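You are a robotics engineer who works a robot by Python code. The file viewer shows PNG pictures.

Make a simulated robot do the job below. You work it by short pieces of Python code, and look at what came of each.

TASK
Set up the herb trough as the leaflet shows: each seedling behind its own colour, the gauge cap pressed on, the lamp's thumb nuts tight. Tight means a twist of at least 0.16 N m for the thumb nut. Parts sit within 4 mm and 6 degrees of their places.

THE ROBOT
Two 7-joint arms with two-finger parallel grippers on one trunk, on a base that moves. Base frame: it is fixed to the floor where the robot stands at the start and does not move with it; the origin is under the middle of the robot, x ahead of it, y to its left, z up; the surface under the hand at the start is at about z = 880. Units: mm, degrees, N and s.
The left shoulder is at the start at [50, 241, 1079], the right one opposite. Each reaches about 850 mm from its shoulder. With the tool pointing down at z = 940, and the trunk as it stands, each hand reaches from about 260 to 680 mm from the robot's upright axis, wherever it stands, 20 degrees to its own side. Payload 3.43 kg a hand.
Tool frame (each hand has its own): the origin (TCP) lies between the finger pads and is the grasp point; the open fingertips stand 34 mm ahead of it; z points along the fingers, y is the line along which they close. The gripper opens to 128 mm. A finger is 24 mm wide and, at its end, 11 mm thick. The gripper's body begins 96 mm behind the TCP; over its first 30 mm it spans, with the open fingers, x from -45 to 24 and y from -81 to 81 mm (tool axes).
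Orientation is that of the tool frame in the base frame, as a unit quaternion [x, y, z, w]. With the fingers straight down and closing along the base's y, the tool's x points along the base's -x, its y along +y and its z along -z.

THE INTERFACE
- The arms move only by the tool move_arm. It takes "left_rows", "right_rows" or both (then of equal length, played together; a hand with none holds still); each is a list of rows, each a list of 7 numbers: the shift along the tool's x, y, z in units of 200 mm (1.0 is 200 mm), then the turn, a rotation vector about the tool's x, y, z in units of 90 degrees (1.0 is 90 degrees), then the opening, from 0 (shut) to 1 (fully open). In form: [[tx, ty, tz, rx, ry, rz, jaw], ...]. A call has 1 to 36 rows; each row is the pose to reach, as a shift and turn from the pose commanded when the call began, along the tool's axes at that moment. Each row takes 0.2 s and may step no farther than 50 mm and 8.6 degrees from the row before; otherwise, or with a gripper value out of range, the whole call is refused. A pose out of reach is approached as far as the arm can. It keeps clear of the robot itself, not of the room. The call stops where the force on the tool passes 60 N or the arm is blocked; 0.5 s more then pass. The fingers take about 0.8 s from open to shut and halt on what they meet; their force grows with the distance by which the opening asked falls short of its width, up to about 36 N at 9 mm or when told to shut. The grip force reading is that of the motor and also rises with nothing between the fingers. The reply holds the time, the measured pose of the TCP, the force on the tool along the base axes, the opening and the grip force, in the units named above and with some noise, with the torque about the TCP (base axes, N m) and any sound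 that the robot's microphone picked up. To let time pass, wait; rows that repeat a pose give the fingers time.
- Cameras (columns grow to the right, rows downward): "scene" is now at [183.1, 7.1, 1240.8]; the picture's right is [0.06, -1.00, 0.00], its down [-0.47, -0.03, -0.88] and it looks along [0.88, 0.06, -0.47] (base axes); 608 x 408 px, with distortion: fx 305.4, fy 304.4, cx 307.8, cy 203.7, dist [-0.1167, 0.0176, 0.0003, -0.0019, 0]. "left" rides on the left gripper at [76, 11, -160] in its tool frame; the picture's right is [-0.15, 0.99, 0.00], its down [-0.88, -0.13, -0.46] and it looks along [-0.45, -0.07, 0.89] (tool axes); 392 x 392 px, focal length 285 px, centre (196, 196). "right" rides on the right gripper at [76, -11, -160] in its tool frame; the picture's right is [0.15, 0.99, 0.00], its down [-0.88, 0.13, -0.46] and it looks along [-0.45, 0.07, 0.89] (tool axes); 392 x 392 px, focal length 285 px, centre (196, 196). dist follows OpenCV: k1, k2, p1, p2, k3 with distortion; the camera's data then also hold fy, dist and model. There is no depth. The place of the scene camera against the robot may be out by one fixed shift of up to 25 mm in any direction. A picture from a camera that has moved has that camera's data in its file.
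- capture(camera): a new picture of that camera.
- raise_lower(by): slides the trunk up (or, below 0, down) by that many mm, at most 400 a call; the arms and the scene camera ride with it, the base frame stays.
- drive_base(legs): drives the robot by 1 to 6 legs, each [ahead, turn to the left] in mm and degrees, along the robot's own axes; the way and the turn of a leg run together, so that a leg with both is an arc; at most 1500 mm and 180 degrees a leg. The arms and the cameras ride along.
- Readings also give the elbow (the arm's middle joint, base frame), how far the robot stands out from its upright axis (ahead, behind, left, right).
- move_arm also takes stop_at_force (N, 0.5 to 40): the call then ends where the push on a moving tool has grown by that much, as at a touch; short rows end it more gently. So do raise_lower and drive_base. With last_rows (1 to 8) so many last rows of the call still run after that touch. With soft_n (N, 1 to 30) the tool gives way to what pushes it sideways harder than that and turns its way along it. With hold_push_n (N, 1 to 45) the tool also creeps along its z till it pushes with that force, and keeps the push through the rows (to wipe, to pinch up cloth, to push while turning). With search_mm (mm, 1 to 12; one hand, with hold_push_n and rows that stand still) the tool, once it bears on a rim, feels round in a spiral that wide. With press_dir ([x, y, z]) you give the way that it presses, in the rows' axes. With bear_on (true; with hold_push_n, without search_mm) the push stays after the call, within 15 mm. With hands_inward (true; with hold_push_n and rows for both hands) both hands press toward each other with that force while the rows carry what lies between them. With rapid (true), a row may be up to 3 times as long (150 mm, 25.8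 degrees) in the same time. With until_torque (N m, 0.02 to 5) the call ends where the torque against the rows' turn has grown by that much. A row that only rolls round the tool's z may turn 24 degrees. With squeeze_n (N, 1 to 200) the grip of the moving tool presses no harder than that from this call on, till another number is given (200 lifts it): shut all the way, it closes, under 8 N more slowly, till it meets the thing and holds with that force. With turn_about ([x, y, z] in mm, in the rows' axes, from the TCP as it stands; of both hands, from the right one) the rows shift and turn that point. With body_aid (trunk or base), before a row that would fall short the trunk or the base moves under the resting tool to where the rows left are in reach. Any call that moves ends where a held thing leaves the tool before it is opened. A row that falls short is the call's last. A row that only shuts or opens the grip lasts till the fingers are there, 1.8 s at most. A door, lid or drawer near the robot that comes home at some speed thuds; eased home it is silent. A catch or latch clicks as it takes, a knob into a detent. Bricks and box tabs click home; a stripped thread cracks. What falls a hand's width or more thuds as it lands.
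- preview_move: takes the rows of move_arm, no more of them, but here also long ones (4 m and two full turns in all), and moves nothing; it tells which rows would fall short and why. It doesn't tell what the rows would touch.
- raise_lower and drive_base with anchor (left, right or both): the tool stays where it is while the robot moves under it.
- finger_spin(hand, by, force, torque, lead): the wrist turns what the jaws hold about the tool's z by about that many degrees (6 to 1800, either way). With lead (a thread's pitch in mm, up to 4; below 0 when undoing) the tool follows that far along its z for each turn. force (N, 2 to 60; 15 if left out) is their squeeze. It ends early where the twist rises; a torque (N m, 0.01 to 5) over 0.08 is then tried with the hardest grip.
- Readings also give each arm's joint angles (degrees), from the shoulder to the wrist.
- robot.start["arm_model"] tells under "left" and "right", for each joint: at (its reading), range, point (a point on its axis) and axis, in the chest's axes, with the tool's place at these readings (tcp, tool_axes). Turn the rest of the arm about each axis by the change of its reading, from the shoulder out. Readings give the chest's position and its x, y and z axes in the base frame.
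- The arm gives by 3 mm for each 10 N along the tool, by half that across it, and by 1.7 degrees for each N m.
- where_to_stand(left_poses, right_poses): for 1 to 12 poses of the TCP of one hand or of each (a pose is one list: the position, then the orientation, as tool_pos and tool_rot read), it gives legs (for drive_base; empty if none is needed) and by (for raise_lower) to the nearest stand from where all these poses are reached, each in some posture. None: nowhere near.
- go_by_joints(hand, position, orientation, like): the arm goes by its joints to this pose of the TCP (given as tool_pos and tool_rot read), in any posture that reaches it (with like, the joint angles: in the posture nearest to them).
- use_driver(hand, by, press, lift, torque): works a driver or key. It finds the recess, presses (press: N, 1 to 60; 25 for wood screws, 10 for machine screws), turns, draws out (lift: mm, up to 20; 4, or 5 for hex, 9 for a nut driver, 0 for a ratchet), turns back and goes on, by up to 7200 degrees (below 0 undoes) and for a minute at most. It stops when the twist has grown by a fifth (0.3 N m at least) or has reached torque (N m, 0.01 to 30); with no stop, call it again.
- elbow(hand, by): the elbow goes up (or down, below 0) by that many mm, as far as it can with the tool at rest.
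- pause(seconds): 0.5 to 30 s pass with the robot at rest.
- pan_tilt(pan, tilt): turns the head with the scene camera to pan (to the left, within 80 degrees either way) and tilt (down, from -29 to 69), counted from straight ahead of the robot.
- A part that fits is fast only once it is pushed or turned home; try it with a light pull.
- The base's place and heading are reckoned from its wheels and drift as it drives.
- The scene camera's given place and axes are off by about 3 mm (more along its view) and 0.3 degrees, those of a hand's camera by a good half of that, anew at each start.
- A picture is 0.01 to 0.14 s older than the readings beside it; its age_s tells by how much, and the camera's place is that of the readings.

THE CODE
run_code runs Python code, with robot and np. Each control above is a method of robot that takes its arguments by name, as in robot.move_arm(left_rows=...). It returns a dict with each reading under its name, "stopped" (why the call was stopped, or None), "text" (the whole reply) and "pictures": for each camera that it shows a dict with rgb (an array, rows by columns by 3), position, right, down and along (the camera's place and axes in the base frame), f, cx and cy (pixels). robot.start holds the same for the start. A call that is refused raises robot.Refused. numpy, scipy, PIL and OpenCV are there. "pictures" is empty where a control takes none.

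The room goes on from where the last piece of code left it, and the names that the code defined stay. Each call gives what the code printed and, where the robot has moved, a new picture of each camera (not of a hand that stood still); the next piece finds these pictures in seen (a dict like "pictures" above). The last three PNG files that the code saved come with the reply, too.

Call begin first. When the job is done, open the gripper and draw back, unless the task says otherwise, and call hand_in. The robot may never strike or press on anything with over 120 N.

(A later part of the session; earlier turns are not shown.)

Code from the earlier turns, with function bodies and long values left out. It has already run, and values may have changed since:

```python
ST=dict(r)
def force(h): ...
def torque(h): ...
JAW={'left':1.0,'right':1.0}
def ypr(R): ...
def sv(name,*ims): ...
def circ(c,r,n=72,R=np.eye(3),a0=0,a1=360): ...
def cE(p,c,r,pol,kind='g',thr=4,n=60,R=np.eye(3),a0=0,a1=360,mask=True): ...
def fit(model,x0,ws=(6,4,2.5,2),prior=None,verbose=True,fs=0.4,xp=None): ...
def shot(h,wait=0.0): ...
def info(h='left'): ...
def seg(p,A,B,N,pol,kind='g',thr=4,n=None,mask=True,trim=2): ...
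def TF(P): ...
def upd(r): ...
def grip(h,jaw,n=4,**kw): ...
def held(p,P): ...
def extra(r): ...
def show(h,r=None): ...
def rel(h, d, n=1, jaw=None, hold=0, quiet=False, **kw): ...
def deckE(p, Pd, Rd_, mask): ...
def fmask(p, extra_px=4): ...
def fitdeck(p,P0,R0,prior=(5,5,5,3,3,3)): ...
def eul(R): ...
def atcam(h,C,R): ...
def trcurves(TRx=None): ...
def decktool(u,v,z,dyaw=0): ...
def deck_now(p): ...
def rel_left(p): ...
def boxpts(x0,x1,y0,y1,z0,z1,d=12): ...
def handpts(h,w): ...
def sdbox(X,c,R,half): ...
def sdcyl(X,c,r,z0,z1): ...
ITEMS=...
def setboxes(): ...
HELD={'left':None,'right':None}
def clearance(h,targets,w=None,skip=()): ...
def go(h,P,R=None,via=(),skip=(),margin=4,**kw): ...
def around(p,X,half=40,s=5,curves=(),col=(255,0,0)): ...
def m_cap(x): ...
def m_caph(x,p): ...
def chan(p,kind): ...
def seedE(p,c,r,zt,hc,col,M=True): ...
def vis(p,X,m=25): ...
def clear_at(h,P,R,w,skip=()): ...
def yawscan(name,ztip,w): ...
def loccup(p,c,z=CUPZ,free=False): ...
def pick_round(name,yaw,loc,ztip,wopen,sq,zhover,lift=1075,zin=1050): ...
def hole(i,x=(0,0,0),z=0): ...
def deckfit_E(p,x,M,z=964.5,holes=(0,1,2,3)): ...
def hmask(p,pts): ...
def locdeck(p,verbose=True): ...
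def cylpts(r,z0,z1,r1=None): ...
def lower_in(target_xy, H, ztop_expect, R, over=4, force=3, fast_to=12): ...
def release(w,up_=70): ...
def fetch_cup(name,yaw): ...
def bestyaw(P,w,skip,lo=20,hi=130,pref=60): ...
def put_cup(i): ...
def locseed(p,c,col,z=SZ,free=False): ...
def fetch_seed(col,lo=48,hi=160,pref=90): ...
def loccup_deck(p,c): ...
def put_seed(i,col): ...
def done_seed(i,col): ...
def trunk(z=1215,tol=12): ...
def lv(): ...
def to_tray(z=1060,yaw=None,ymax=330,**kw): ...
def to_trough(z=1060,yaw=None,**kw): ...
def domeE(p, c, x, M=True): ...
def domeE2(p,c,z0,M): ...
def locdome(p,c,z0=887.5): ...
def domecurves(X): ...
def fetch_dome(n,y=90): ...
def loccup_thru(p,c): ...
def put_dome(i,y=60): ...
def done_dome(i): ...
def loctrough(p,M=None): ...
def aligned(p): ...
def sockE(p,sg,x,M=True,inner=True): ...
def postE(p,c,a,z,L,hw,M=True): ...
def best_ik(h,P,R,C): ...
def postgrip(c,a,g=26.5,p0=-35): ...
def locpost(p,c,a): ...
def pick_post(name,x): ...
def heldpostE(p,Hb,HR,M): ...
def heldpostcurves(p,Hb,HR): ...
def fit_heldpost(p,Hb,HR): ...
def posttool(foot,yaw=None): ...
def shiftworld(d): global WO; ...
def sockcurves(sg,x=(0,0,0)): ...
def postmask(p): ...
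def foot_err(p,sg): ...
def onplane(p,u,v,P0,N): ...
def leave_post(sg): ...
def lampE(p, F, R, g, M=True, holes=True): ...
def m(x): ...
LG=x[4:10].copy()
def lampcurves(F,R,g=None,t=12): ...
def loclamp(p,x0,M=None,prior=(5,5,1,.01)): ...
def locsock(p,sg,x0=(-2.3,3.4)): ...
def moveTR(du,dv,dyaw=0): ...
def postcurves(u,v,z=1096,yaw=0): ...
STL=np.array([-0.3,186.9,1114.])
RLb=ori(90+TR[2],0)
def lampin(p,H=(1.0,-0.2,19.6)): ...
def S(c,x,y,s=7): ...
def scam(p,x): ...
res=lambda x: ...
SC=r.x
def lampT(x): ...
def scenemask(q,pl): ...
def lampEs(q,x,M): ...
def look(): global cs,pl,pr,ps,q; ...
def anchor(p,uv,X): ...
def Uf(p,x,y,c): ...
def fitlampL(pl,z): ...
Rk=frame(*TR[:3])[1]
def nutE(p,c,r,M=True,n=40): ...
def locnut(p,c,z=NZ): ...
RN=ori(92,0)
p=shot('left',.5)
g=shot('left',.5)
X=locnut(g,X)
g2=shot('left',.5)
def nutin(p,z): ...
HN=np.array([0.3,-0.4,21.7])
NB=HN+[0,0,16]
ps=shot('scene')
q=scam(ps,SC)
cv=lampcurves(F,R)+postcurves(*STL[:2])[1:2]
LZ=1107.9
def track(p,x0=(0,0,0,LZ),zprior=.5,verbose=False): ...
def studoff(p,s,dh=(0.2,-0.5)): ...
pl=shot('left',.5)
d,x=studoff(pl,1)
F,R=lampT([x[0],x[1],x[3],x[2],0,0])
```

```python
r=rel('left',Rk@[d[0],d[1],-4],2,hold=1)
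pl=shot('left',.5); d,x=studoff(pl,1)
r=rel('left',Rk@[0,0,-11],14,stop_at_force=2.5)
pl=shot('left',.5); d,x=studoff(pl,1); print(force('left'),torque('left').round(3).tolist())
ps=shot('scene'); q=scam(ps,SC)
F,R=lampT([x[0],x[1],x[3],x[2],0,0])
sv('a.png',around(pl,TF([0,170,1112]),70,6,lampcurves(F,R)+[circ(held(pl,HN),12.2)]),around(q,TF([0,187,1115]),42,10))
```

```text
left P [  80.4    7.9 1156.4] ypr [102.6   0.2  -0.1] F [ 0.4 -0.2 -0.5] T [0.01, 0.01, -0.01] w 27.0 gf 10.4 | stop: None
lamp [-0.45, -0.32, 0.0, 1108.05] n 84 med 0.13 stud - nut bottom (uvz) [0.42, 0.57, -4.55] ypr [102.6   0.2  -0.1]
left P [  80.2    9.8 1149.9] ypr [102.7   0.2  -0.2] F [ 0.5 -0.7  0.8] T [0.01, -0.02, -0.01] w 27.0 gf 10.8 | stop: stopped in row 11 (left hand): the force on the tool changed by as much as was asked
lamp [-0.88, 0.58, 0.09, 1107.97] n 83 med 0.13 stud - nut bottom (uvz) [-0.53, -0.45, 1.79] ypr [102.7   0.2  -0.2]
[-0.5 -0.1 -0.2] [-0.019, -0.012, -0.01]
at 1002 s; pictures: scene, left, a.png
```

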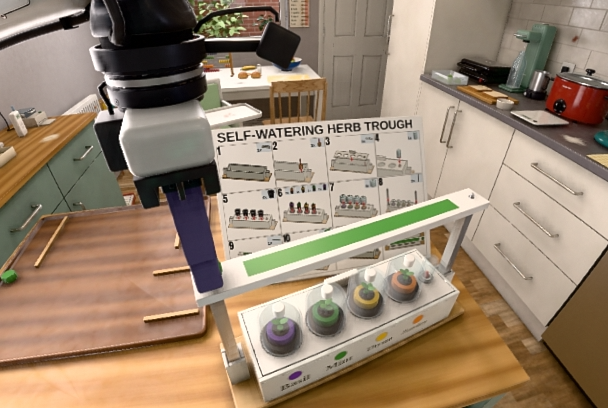

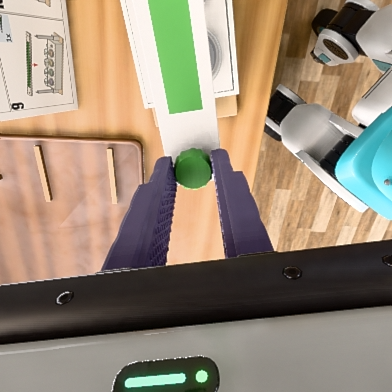

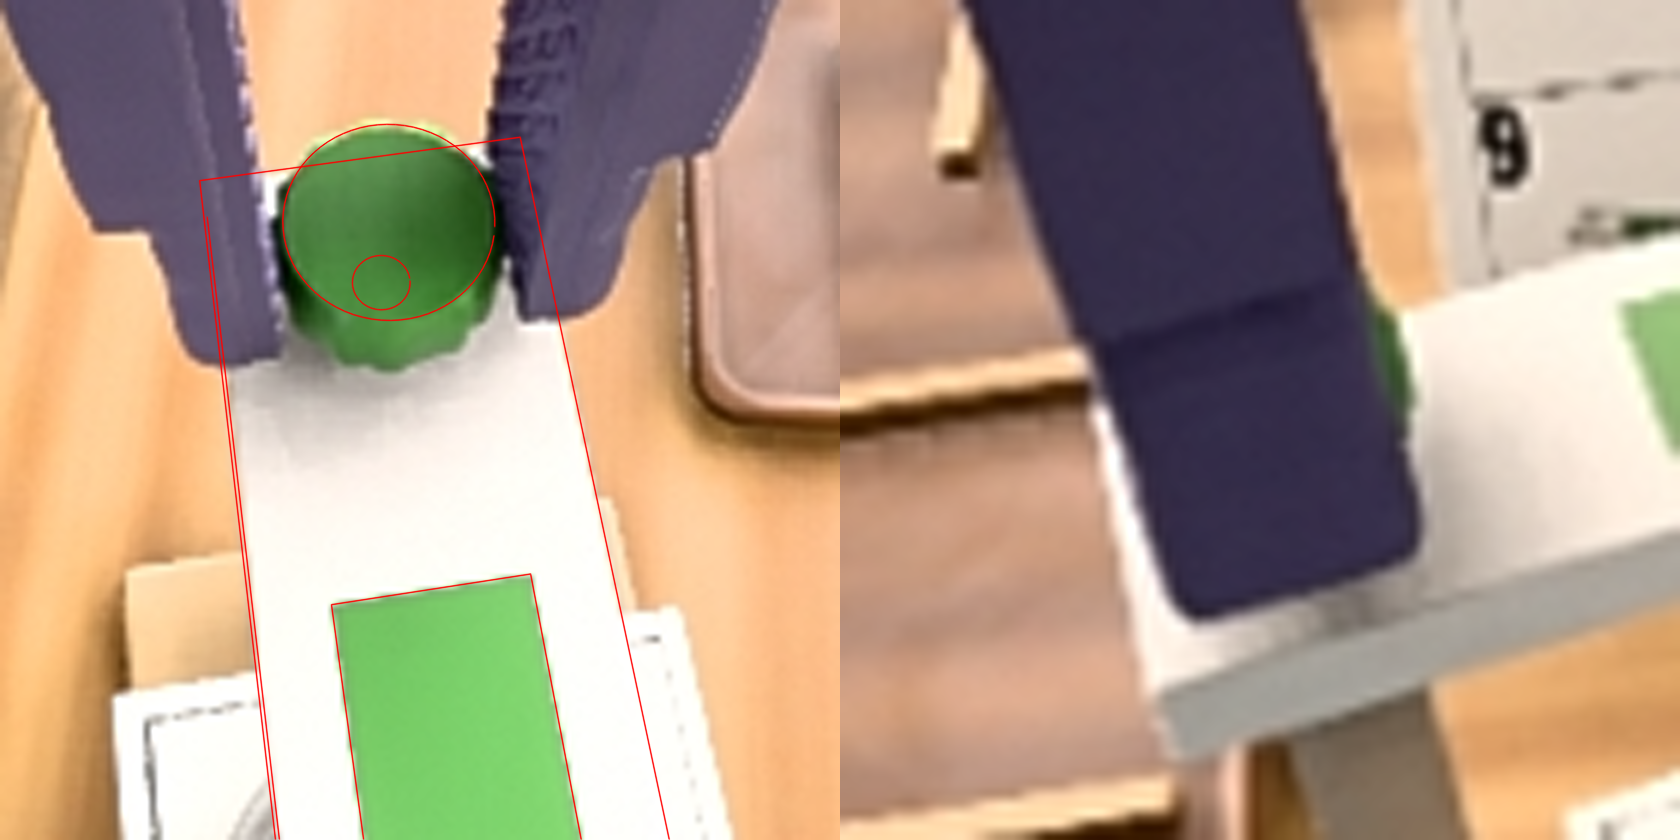

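```python
print([j['range'] for j in robot.start['arm_model']['left']['joints']] if 'joints' in robot.start['arm_model']['left'] else robot.start['arm_model']['left'].keys())
def turn(deg,step=12,**kw):
    n=int(np.ceil(abs(deg)/step)); rows=[[0,0,0,0,0,float(deg*(i+1)/n/90),JAW['left']] for i in range(n)]
    r=upd(robot.move_arm(left_rows=rows,**kw)); show('left',r); extra(r); info(); return r
r=upd(robot.move_arm(left_rows=[[0,0,0,0,0,0,0]]*4,hold_push_n=3)); show('left',r); print(r['text'][:600])
r=turn(130,hold_push_n=3,until_torque=0.1); print(r['text'][:600])
pl=shot('left',.5); d,x=studoff(pl,1); print(force('left'),torque('left').round(3).tolist())
ps=shot('scene'); q=scam(ps,SC)
sv('a.png',around(pl,TF([0,187,1112]),70,6,[circ(held(pl,HN),12.2)]),around(q,TF([0,187,1115]),42,10))
```

```text
dict_keys(['at', 'range', 'point', 'axis', 'slides', 'tcp', 'tool_axes'])
left P [  80.2    9.7 1149.8] ypr [102.7   0.2  -0.2] F [-1.2  0.4  2.1] T [0.05, -0.02, -0.02] w 27.0 gf 10.9 | stop: None
time_s: 1003.3
left_tool_pos: [861.0, 29.5, 1149.2]
left_tool_rot: [-0.051, 0.999, -0.001, 0.001]
left_ft_force: [0.5, 1.1, 2.1]
left_mean force: [-0.36, -0.14, 2.83]
left_torque: [-0.03, -0.05, -0.02]
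left_grip_width: 27.0
left_gripper_force: 10.9
left_joint angles: [122.0, 54.2, -91.0, 124.1, -60.3, 100.1, 26.5]
left_elbow: [1142.9, -58.2, 1324.4]
right_tool_pos: [381.1, 255.9, 1172.8]
right_tool_rot: [0.931, 0.365, 0.0, -0.002]
right_ft_force: [0.2, -0.7, 0.0]
right_mean force: [0.05, 0.35, -0.25]
right_torque: [0.01, -0.02, 0.0]
right_grip_width: 128.0
right_gripper_force: 0.0
right_joint 
left P [  79.8    8.  1149.8] ypr [-27.3   0.2   0.3] F [0.7 0.3 3.4] T [0.08, 0.02, 0.01] w 27.0 gf 10.4 | stop: None
  q [103.5, 52.4, -69.8, 124.2, -64.8, 110.2, -98.0] elbow [ 156.3  276.8 1271.9]
time_s: 1005.9
left_tool_pos: [860.6, 29.1, 1148.8]
left_tool_rot: [0.884, 0.468, -0.001, 0.003]
left_ft_force: [0.2, -0.7, 3.4]
left_torque: [0.01, -0.08, 0.01]
left_grip_width: 27.0
left_gripper_force: 10.4
left_joint angles: [103.5, 52.4, -69.8, 124.2, -64.8, 110.2, -98.0]
left_elbow: [1117.0, -78.4, 1271.9]
right_tool_pos: [381.0, 256.0, 1173.0]
right_tool_rot: [0.931, 0.365, 0.0, -0.002]
right_ft_force: [-0.1, 0.2, -0.7]
right_torque: [-0.01, 0.04, -0.01]
right_grip_width: 128.0
right_gripper_force: 0.0
right_joint angles: [126.7, 54.4, -105.1, 95.0, -67.7, 103.3, -130.8]
right_elbow: [38
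lamp [-2.47, -0.01, 0.12, 1107.9] n 16 med 0.04 stud - nut bottom (uvz) [-0.67, 0.55, 1.89] ypr [-27.3   0.2   0.3]
[ 0.7 -0.3  3.6] [0.03, 0.004, -0.01]
at 1006 s; pictures: scene, left, a.png
```

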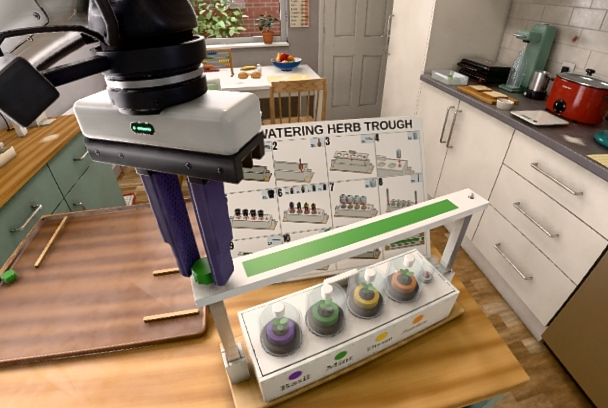

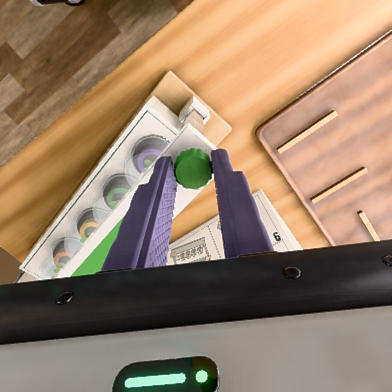

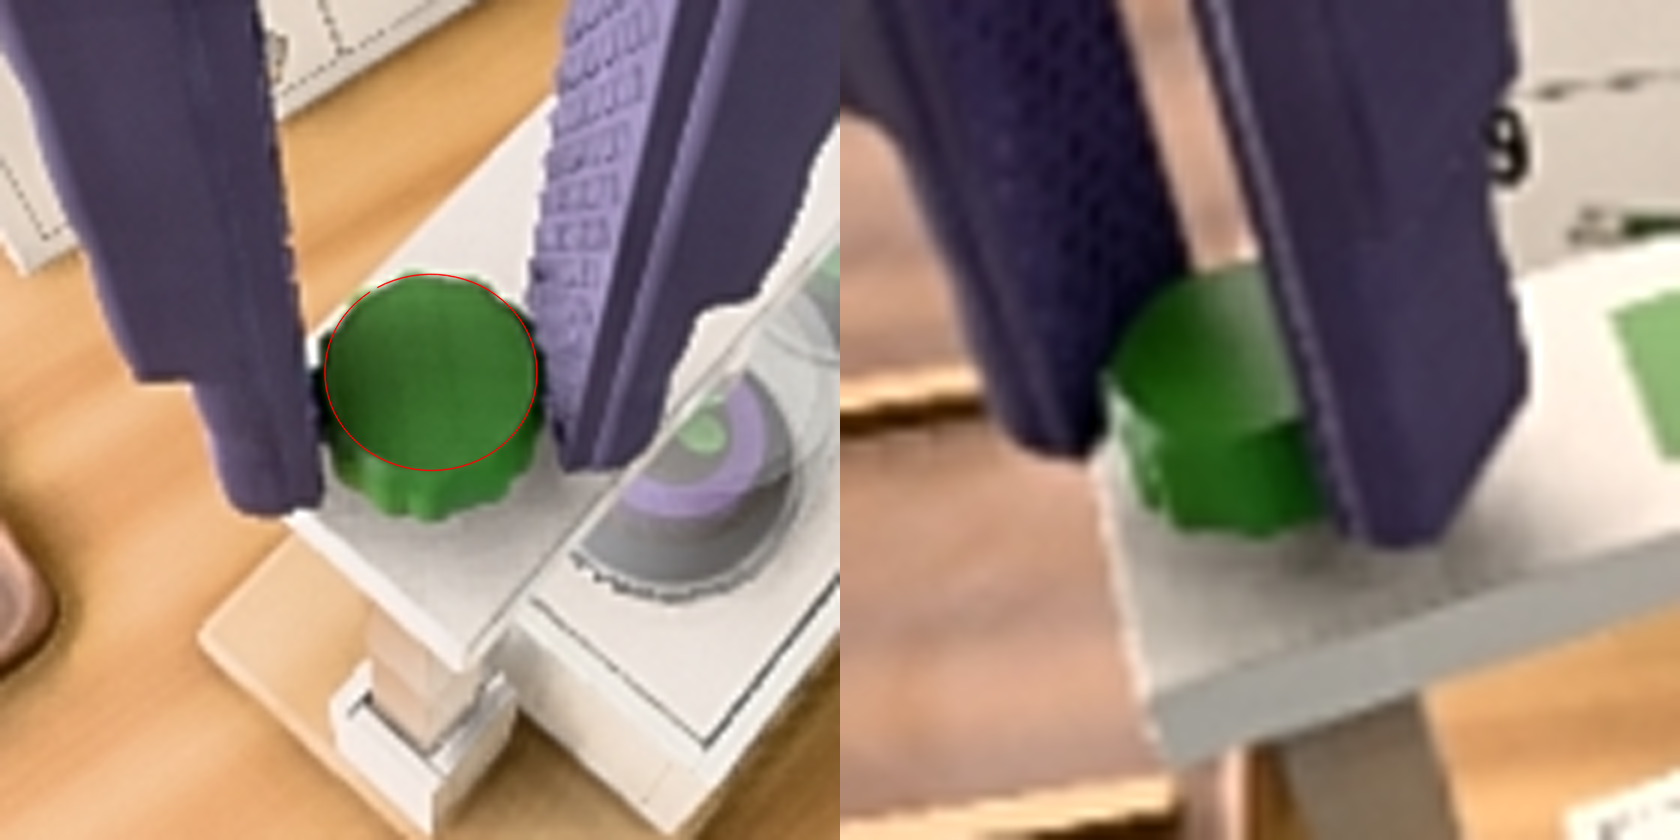

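```python
print(robot.start['arm_model']['left']['range'])
def meanF():
    r=upd(robot.pause(seconds=1.0)); return r['left_mean force'] if 'left_mean force' in r else r['left_ft_force'], r['left_tool_pos']
print(meanF())
rel('left',[0,0,2.2],3,hold=2); print(meanF())
ps=shot('scene'); q=scam(ps,SC); im1=around(q,TF([0,187,1115]),42,10)
rel('left',[0,0,-1.5],2,hold=2); print(meanF())
sv('a.png',im1)
```

```text
[[-66.0, 170.0], [-23.0, 147.0], [-147.0, 147.0], [2.0, 144.0], [-164.0, 164.0], [-115.0, 115.0], [-172.0, 172.0]]
([-0.34, -0.29, 2.78], [860.6, 29.1, 1148.8])
left P [  80.3    9.5 1149.8] ypr [-27.2  -0.1   0.3] F [ 0.2  0.5 -2.6] T [-0.0, 0.03, 0.02] w 27.0 gf 11.0 | stop: None
([-0.23, -0.1, -2.14], [860.3, 29.8, 1150.4])
left P [  80.4    9.3 1149.6] ypr [-27.2  -0.1   0.3] F [ 0.6  0.1 -0.8] T [0.0, -0.02, 0.04] w 27.0 gf 10.4 | stop: None
([-0.31, -0.28, -1.2], [860.3, 29.7, 1149.9])
at 1011 s; pictures: scene, a.png
```

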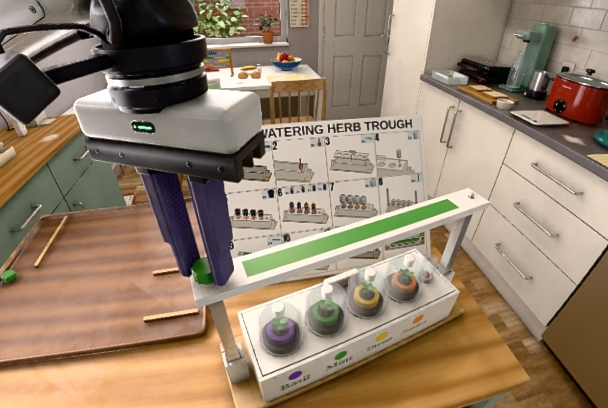

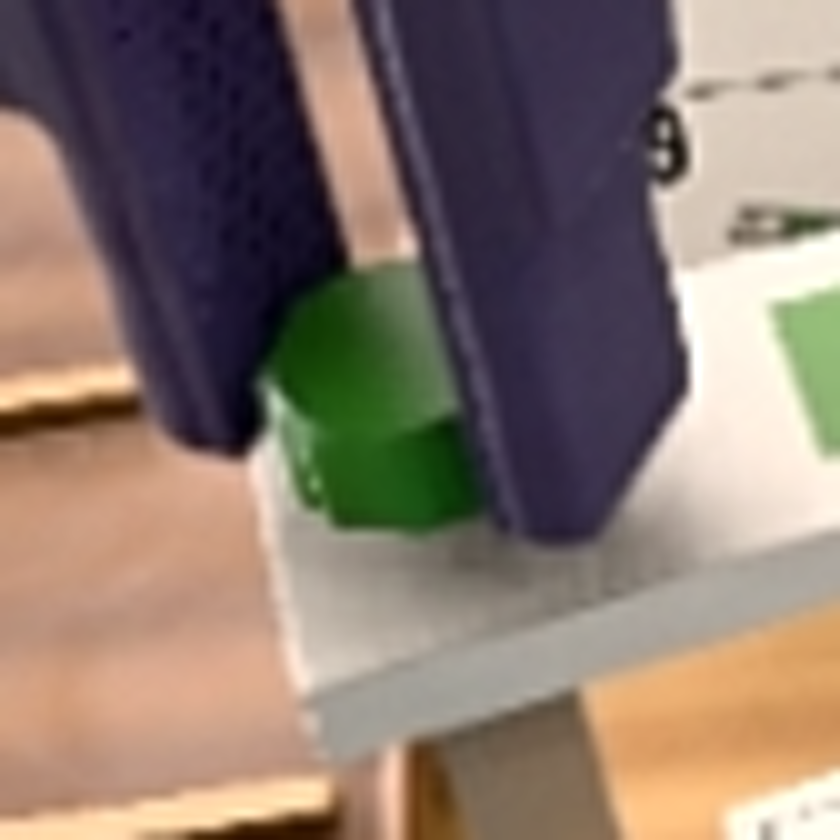

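```python
rel('left',[0,0,-0.5],1,hold=1,quiet=True)
grip('left',37/128,3,squeeze_n=200); HELD['left']=None
turn(-130,step=16)
pl=shot('left',.5); d,x=studoff(pl,1)
X=locnut(pl,TF(STL),z=held(pl,HN)[2]); print('nut in tool',pl['tool'][1].T@(X-pl['tool'][0]),fit.inl, ST['left_tool_pos'])
r=upd(robot.finger_spin(hand='left',by=540,force=10,lead=1,torque=0.22)); show('left',r); info(); print(r['text'])
pl=shot('left',.5); ps=shot('scene'); q=scam(ps,SC)
sv('a.png',around(pl,TF([0,187,1112]),70,6,[circ(held(pl,HN),12.2)]),around(q,TF([0,187,1115]),42,10))
```

```text
left P [  80.5    9.4 1149.5] ypr [-27.2  -0.1   0.3] F [ 0.2  0.3 -0.5] T [-0.01, -0.01, -0.02] w 36.9 gf 0.0 | stop: None
left P [  80.4    8.1 1149.6] ypr [102.8   0.2  -0.2] F [ 0.2 -0.3 -0.1] T [0.01, -0.02, 0.01] w 36.9 gf 0.0 | stop: None
  q [123.2, 54.2, -92.4, 124.1, -60.0, 99.4, 26.2] elbow [ 128.9  300.3 1328.4]
lamp [-0.82, -0.4, -0.06, 1108.03] n 84 med 0.12 stud - nut bottom (uvz) [0.33, 0.19, 2.14] ypr [102.8   0.2  -0.2]
nut in tool [-1.3 -1.2 21.7] 0.8275862068965517 [860.3, 27.6, 1149.6]
left P [  81.     9.9 1148.1] ypr [-77.3  -0.1   0.4] F [-0.2  0.1  0.4] T [-0.01, 0.04, 0.01] w 42.0 gf 0.0 | stop: None
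  q [94.9, 50.3, -60.4, 124.7, -67.1, 115.1, -145.5] elbow [ 162.3  265.9 1248.5]
time_s: 1044.6
left_tool_pos: [860.5, 27.2, 1147.4]
left_tool_rot: [0.999, 0.051, 0.0, 0.004]
left_ft_force: [0.1, 0.2, 0.4]
left_mean force: [0.07, 0.08, -0.16]
left_torque: [0.04, 0.01, 0.01]
left_grip_width: 42.0
left_gripper_force: 0.0
left_joint angles: [94.9, 50.3, -60.4, 124.7, -67.1, 115.1, -145.5]
left_elbow: [1105.5, -83.1, 1248.5]
right_tool_pos: [381.0, 255.9, 1173.0]
right_tool_rot: [0.931, 0.365, 0.0, -0.002]
right_ft_force: [-0.2, -0.4, 0.3]
right_mean force: [-0.03, -0.21, -0.15]
right_torque: [0.03, 0.0, -0.03]
right_grip_width: 128.0
right_gripper_force: 0.1
right_joint angles: [126.6, 54.5, -105.2, 95.2, -67.8, 103.1, -130.8]
right_elbow: [390.2, 545.6, 1336.9]
trunk travel left (down, up): [-392.0, 10.0]
robot x, y, heading: [901.7, 409.6, -128.4]
stands out: [492.0, 280.0, 537.0, 550.0]
chest position: [899.0, 411.3, 1222.1]
chest axes: [[-0.6208, -0.784, 0.0], [0.784, -0.6208, 0.0], [0.0, 0.0, 1.0]]
head pan, tilt: [20.0, 35.1]
stops so far: 1
fingers rolled: 540.0
strokes: 4
at 1045 s; pictures: scene, left, a.png
```

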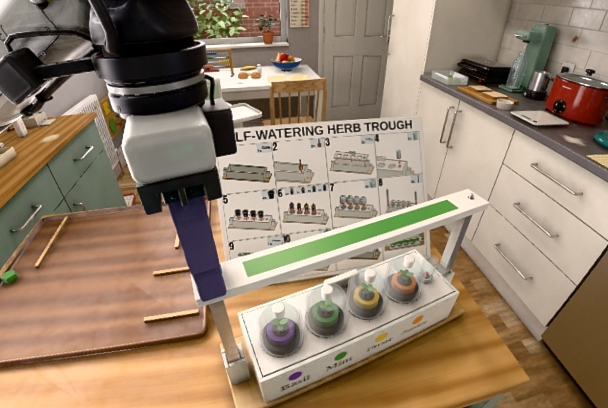

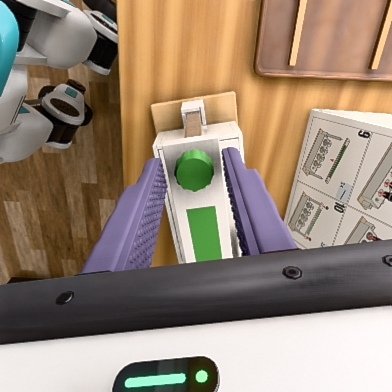

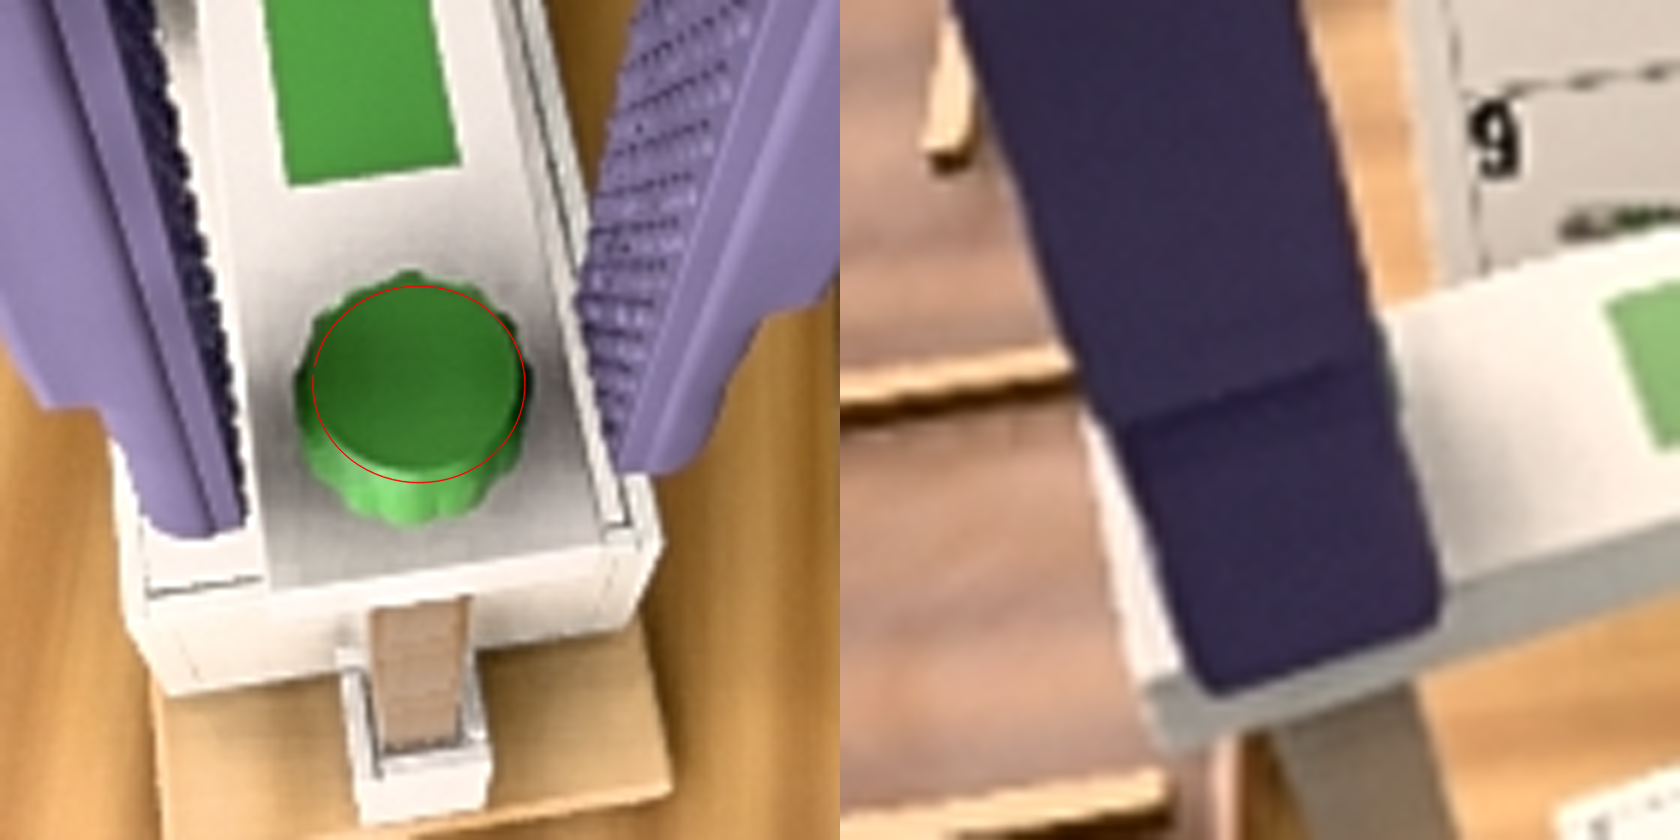

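```python
def tail(r):
    t=r['text']; print(t[t.index('stops so far'):], '| stopped:', r['stopped'])
r=upd(robot.finger_spin(hand='left',by=1080,force=10,lead=1,torque=0.22)); show('left',r); info(); tail(r); print(ST['left_tool_pos'])
pl=shot('left',.5); ps=shot('scene'); q=scam(ps,SC)
sv('a.png',around(pl,TF([0,187,1112]),70,6,[circ(held(pl,HN),12.2)]),around(q,TF([0,187,1115]),42,10))
```

```text
left P [  79.1    9.5 1145.8] ypr [88.9  0.2 -0.3] F [ 0.1 -0.3 -0.6] T [0.02, -0.01, 0.03] w 42.0 gf 0.0 | stop: the twist at the wrist rose to the torque asked for
  q [102.4, 52.5, -69.5, 124.8, -65.5, 110.1, 18.4] elbow [ 156.1  276.9 1274.6]
stops so far: 1
fingers rolled: 904.0
strokes: 8
stopped: the twist at the wrist rose to the torque asked for | stopped: the twist at the wrist rose to the torque asked for
[861.0, 28.7, 1146.3]
at 1120 s; pictures: scene, left, a.png
```

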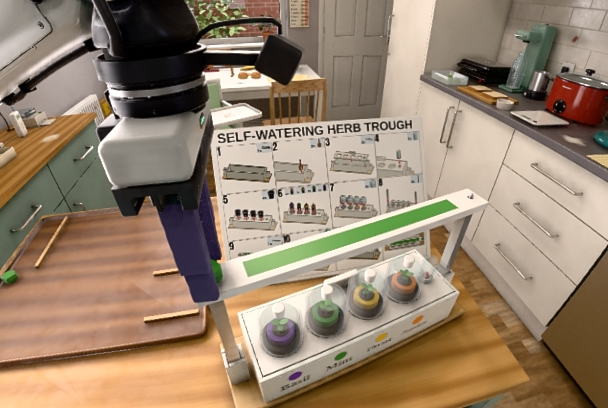

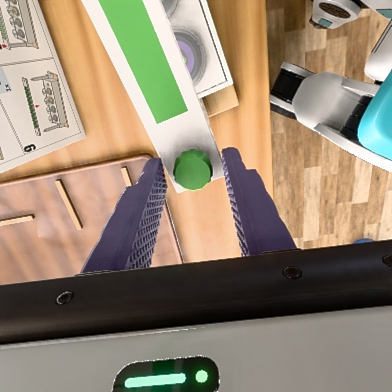

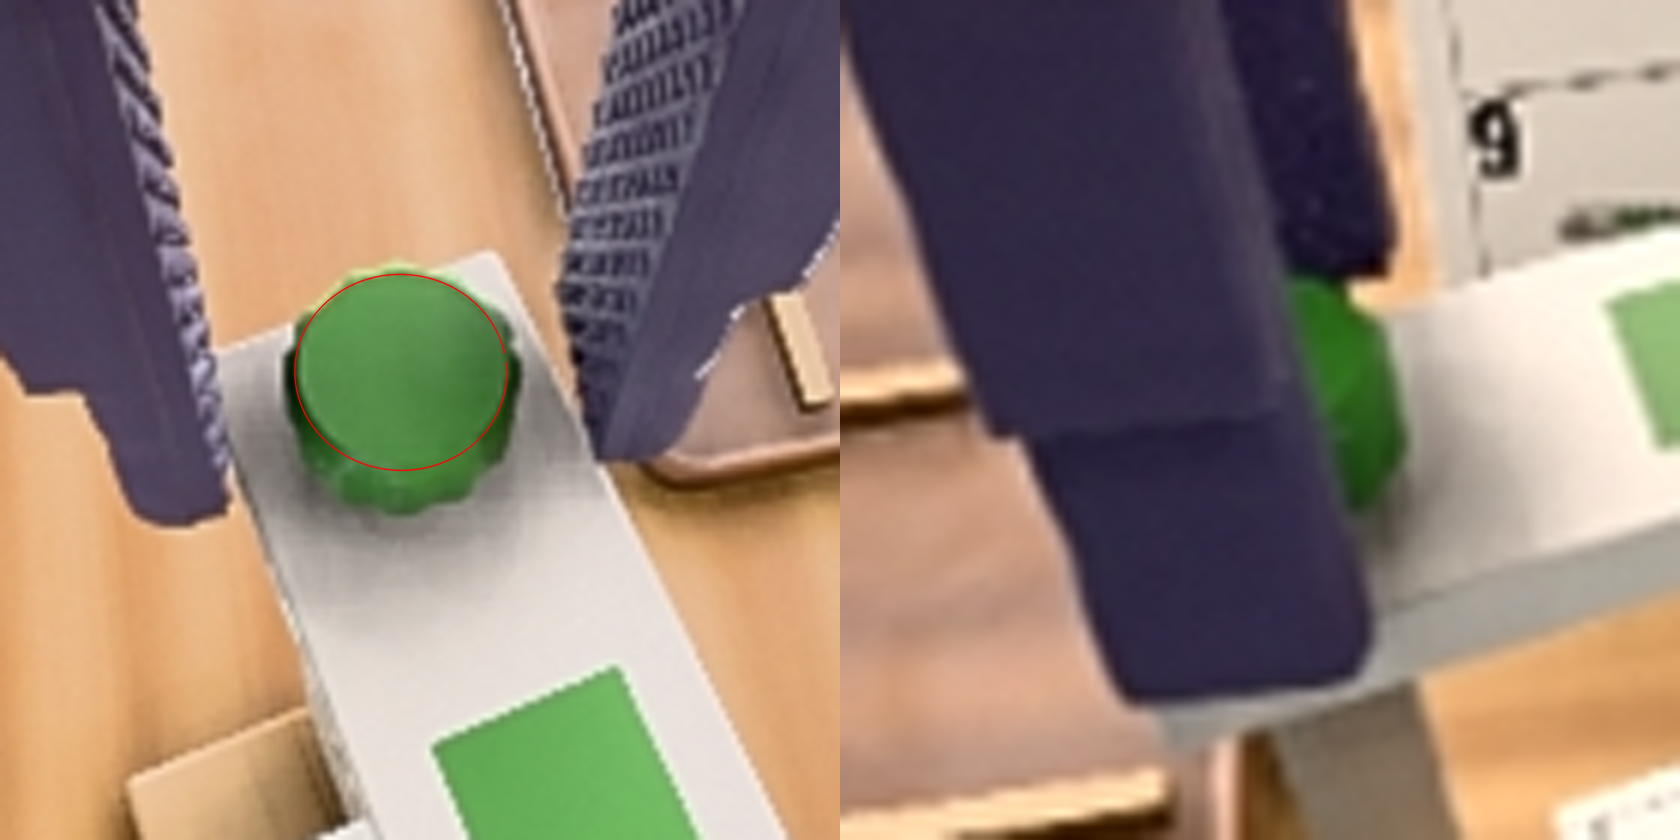

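```python
def meanT(n=4):
    T=[];F=[]
    for i in range(n):
        r=upd(robot.pause(seconds=0.5)); T.append(r['left_torque']); F.append(r['left_mean force'])
    return np.mean(T,0).round(3),np.mean(F,0).round(1)
def twistcheck(goal=0.2,maxdeg=20):
    T0,F0=meanT(6); print('free',T0.tolist(),F0.tolist())
    grip('left',0.0,3,squeeze_n=15); grip('left',0.0,3,squeeze_n=200)
    T,F=meanT(); print('gripped',T.tolist(),F.tolist()); a=0; tz=0
    while a<maxdeg:
        st=1.0 if tz<0.08 else 0.5
        r=upd(robot.move_arm(left_rows=[[0,0,0,0,0,st/90,0]]*2)); extra(r); a+=st
        T,F=meanT(3); tz=T[2]-T0[2]; print(a,round(tz,3),F.tolist())
        if tz>=goal:
            T,F=meanT(6); tz=T[2]-T0[2]; print('  held',round(tz,3))
            if tz>=goal-0.01: break
    return tz
twistcheck()
pl=shot('left',.5)
sv('a.png',around(pl,TF([0,187,1112]),70,6,[circ(held(pl,HN),12.2)]))
```

```text
free [-0.003, 0.007, -0.005] [0.1, -0.2, -0.1]
left P [  79.2    9.4 1145.8] ypr [88.9  0.2 -0.3] F [-0.   1.2  0.3] T [-0.02, 0.07, 0.02] w 27.3 gf 13.0 | stop: None
left P [  79.1    9.4 1145.8] ypr [88.9  0.2 -0.3] F [-0.3 -0.1 -0.1] T [-0.01, -0.01, -0.01] w 26.8 gf 34.0 | stop: None
gripped [-0.002, 0.012, -0.008] [-0.1, -0.1, 0.1]
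1.0 0.088 [0.3, -0.2, -0.2]
1.5 0.108 [0.4, -0.3, 0.0]
2.0 0.065 [0.0, 0.0, 0.3]
3.0 0.115 [0.1, -0.3, 0.0]
3.5 0.118 [0.1, -0.3, 0.0]
4.0 0.118 [0.2, -0.1, 0.3]
4.5 0.095 [0.0, 0.1, 0.0]
5.0 0.112 [-0.1, 0.1, -0.3]
5.5 0.122 [0.0, 0.4, -0.1]
6.0 0.075 [-0.3, 0.2, 0.1]
7.0 0.088 [0.0, 0.1, -0.0]
7.5 0.125 [-0.4, -0.6, 0.1]
8.0 0.118 [-0.1, -0.4, 0.2]
8.5 0.102 [-0.1, -0.1, 0.1]
9.0 0.092 [-0.1, 0.0, -0.1]
9.5 0.092 [-0.1, 0.1, 0.1]
10.0 0.145 [0.9, -0.2, 0.1]
10.5 0.075 [-0.1, -0.3, 0.0]
11.5 0.122 [0.1, -0.2, -0.1]
12.0 0.102 [0.2, 0.1, 0.1]
12.5 0.118 [0.0, -0.0, 0.1]
13.0 0.108 [0.1, -0.1, 0.2]
13.5 0.098 [-0.0, -0.0, 0.2]
14.0 0.125 [0.2, 0.1, 0.1]
14.5 0.108 [-0.0, 0.1, -0.1]
15.0 0.115 [-0.3, -0.4, -0.1]
15.5 0.088 [-0.2, -0.3, -0.1]
16.0 0.115 [-0.2, -0.9, 0.1]
16.5 0.118 [-0.1, -0.1, -0.1]
17.0 0.122 [-0.1, 0.0, -0.0]
17.5 0.085 [-0.2, -0.6, 0.2]
18.0 0.122 [0.0, -0.6, 0.1]
18.5 0.102 [0.0, -0.3, -0.1]
19.0 0.138 [-0.4, -0.8, 0.1]
19.5 0.095 [-0.4, -0.3, 0.1]
20.0 0.108 [-0.0, -0.1, 0.1]
at 1203 s; pictures: scene, left, a.png
```

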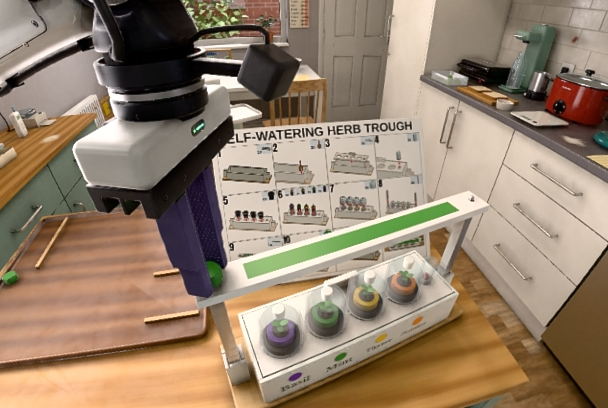

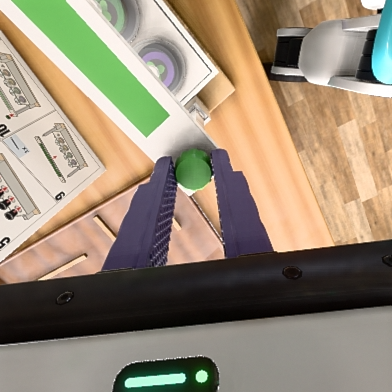

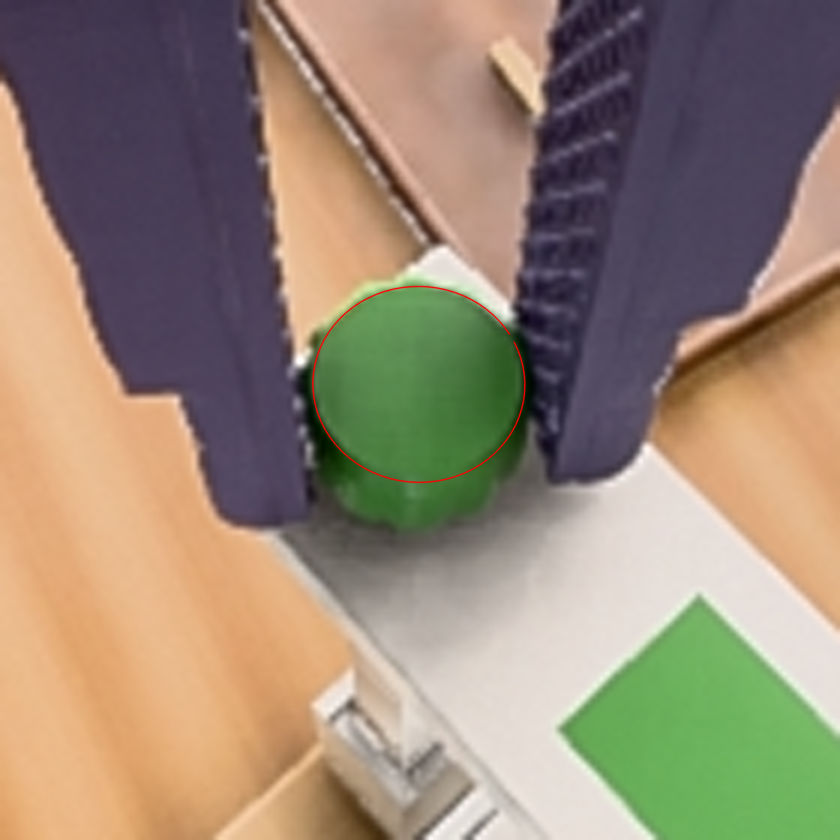

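```python
ps2=shot('scene'); q2=scam(ps2,SC)
sv('a.png',around(q,TF([0,187,1030]),75,6),around(q2,TF([0,187,1030]),75,6))
sv('b.png',around(pl,TF([0,187,965]),30,12))
x=loctrough(pl); print('trough',x.round(2),fit.n); x=track(pl); print('lamp',x.round(2))
r=upd(robot.move_arm(left_rows=[[0,0,0,0,0,1.0/90,0]])); print(r['left_torque'],r['time_s'])
for i in range(8):
    r=upd(robot.pause(seconds=0.5)); print(r['left_torque'],r['time_s'])
```

```text
trough [-0.3 -0.5 -0.  -0. ] 61
lamp [  -1.7   -0.6   -0.3 1108.1]
[-0.01, 0.03, 0.27] 1203.5
[-0.01, 0.0, 0.16] 1204.0
[0.01, 0.04, 0.09] 1204.5
[-0.01, 0.05, 0.07] 1205.0
[0.0, 0.02, 0.08] 1205.5
[0.02, 0.01, 0.07] 1206.1
[0.0, -0.01, 0.08] 1206.6
[0.04, -0.02, 0.11] 1207.1
[0.01, 0.0, 0.07] 1207.6
at 1208 s; pictures: scene, a.png, b.png
```

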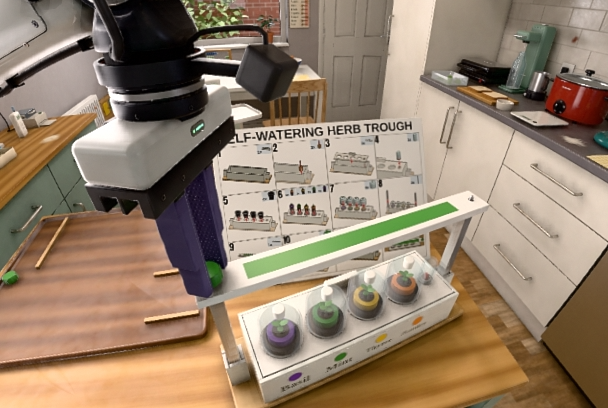

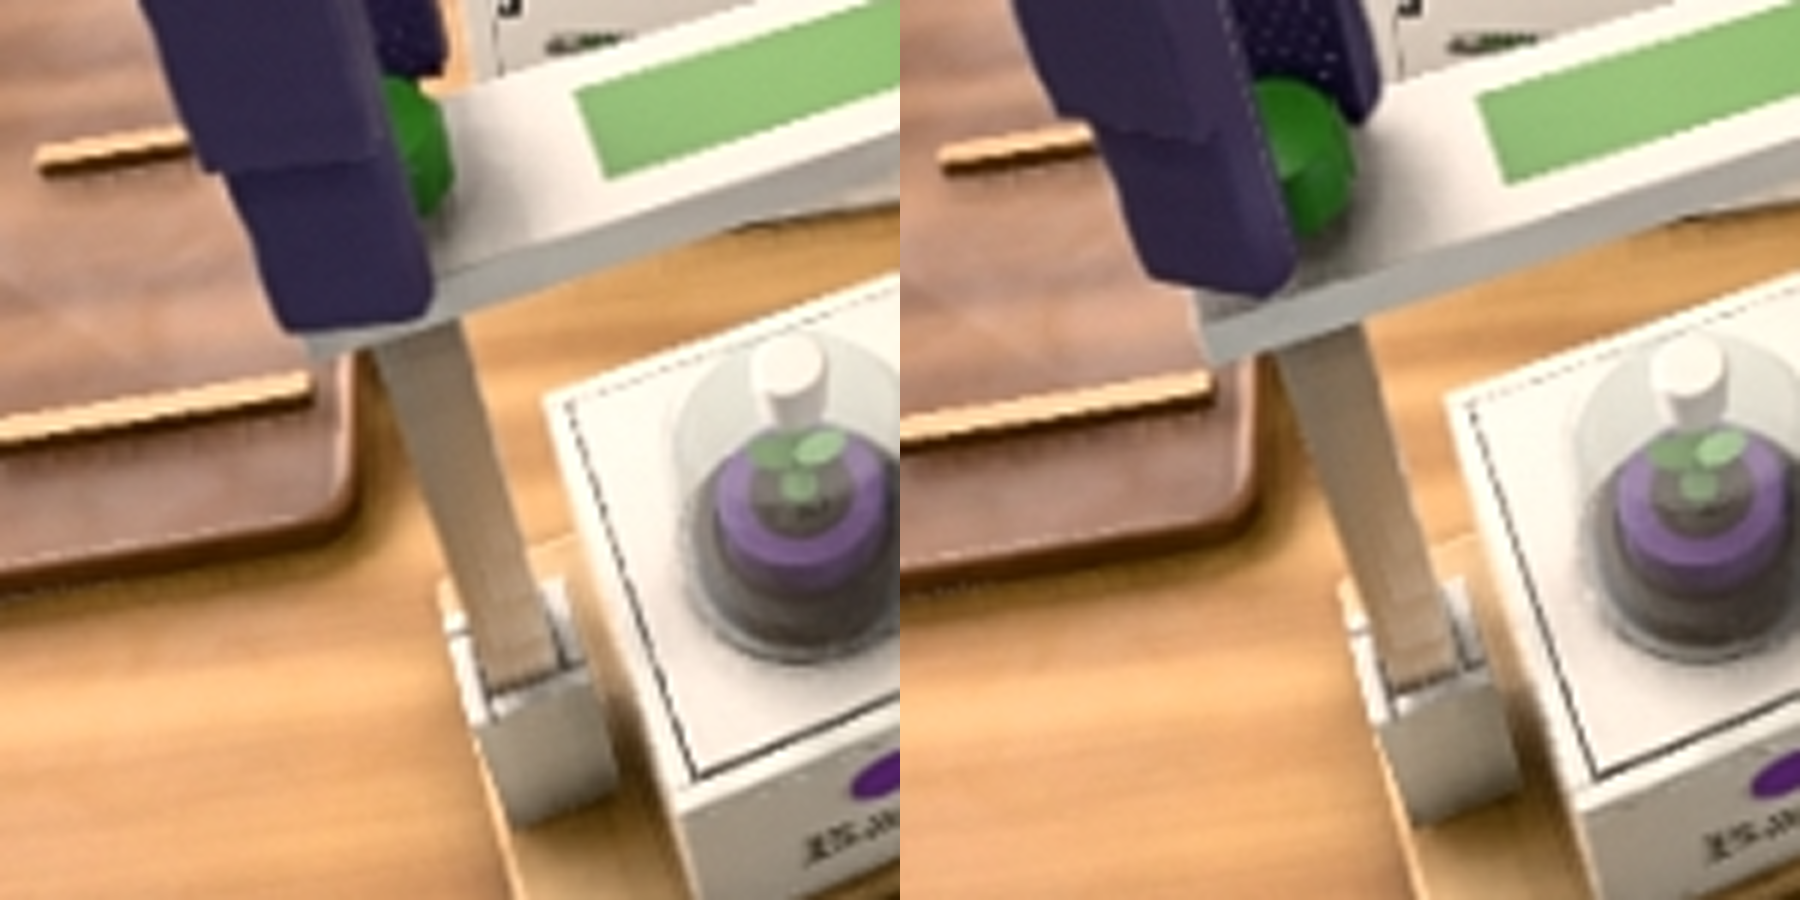

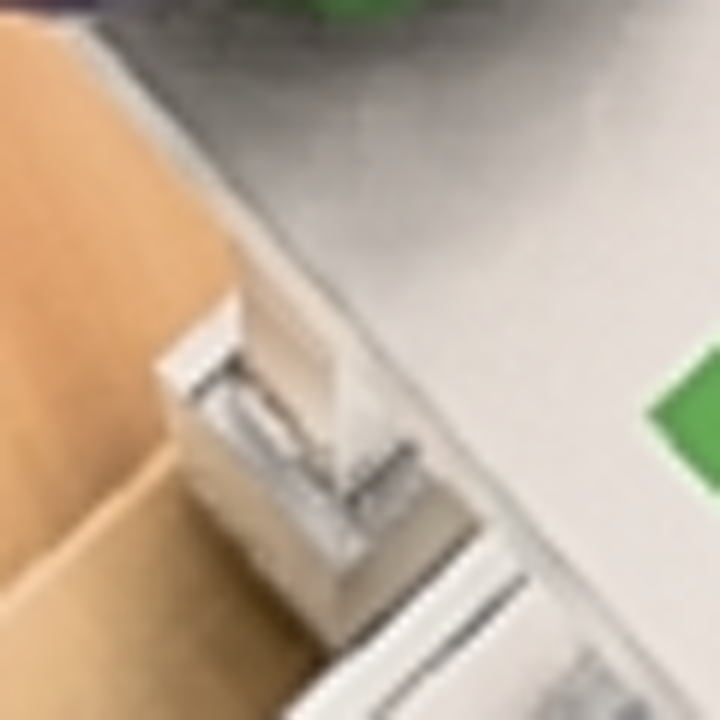

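```python
pa=shot('left',.5); log=[]
for i in range(10):
    r=upd(robot.move_arm(left_rows=[[0,0,0,0,0,1.0/90,0]])); extra(r); a=r['left_torque'][2]
    r=upd(robot.pause(seconds=1.0)); log.append((a,r['left_torque'][2]))
print(log)
pb=shot('left',.5); print(ypr(pa['tool'][1]),ypr(pb['tool'][1]),ST['left_tool_pos'],force('left'))
sv('a.png',around(pa,held(pa,HN+[0,0,5]),28,14),around(pb,held(pb,HN+[0,0,5]),28,14))
```

```text
[(0.22, 0.08), (0.24, 0.15), (0.29, 0.12), (0.24, 0.12), (0.31, 0.13), (0.27, 0.07), (0.28, 0.17), (0.3, 0.1), (0.26, 0.11), (0.31, 0.22)]
[68.1  0.2 -0.1] [58.2  0.2 -0.2] [859.9, 28.5, 1145.7] [ 0.4 -0.2  0.2]
at 1223 s; pictures: scene, left, a.png
```

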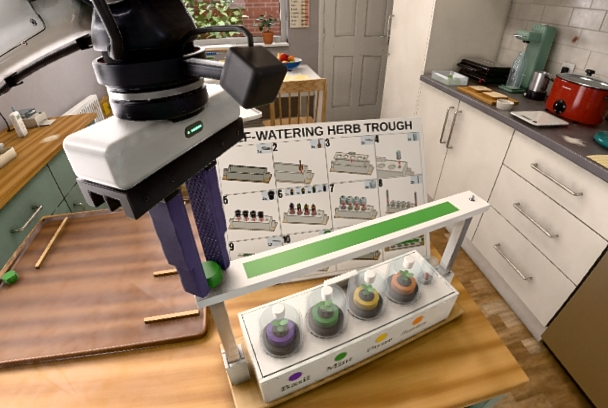

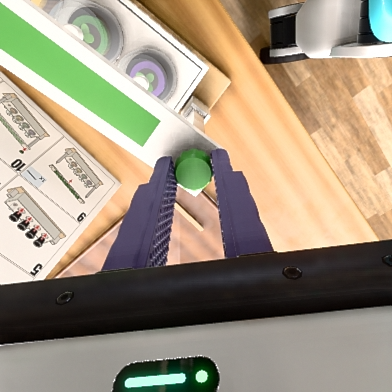

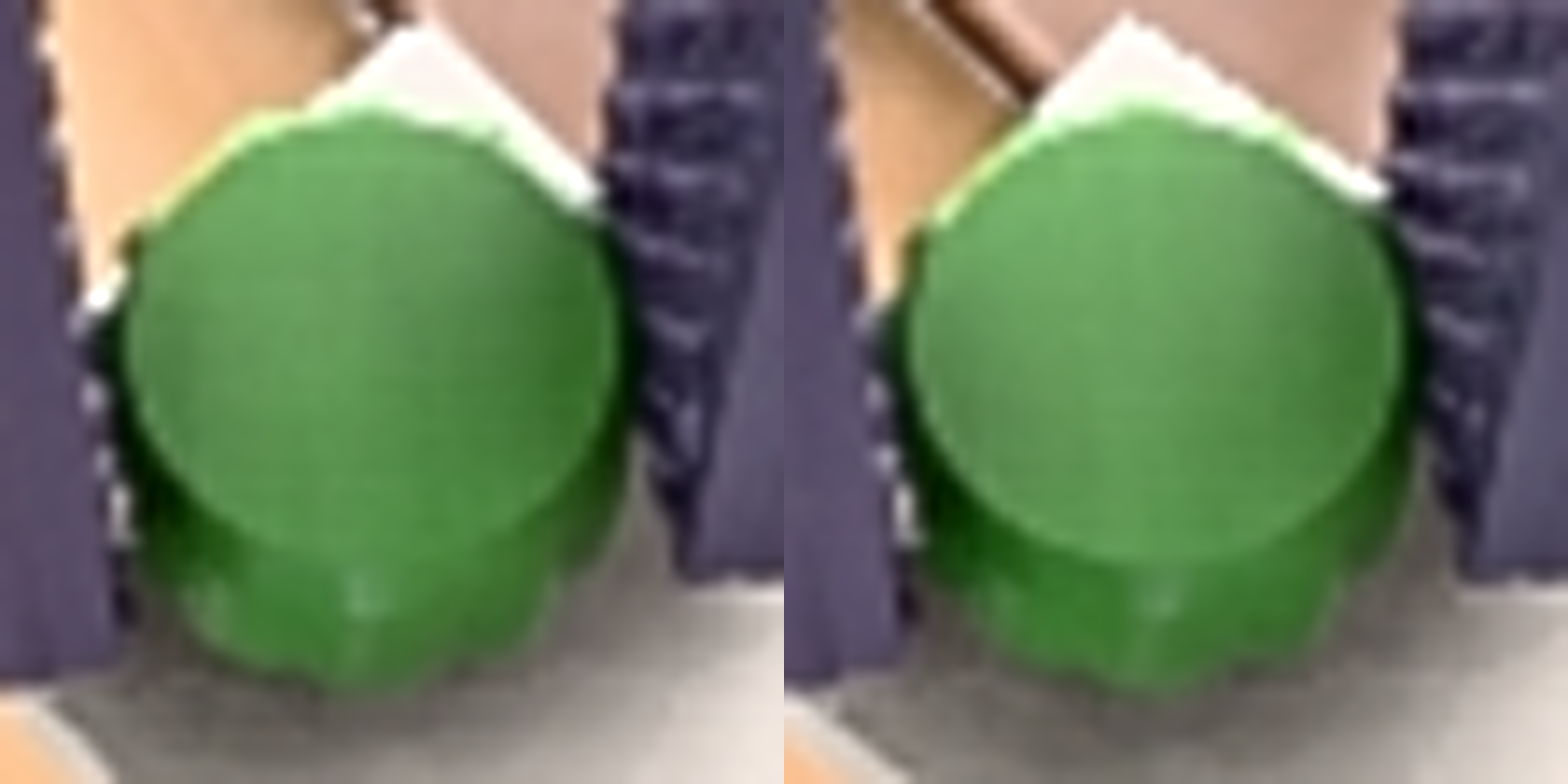

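```python
r=upd(robot.move_arm(left_rows=[[0,0,0,0,0,1.5/90,0],[0,0,0,0,0,3/90,0]],until_torque=0.4)); extra(r); print(r['left_torque'],r['time_s'],r['stopped'])
for i in range(3):
    r=upd(robot.pause(seconds=0.5)); print(r['left_torque'],r['time_s'])
print(r['text'][-300:])
```

```text
[0.04, 0.0, 0.3] 1223.7 None
[0.01, -0.03, 0.15] 1224.2
[0.01, 0.01, 0.1] 1224.7
[0.01, -0.01, 0.09] 1225.2
7]
trunk travel left (down, up): [-393.0, 8.0]
robot x, y, heading: [901.7, 409.6, -128.4]
stands out: [492.0, 280.0, 544.0, 550.0]
chest position: [897.6, 409.8, 1224.6]
chest axes: [[-0.6208, -0.784, -0.0001], [0.784, -0.6208, 0.0], [0.0, -0.0001, 1.0]]
head pan, tilt: [20.0, 35.1]
stops so far: 1
at 1225 s; pictures: scene, left
```

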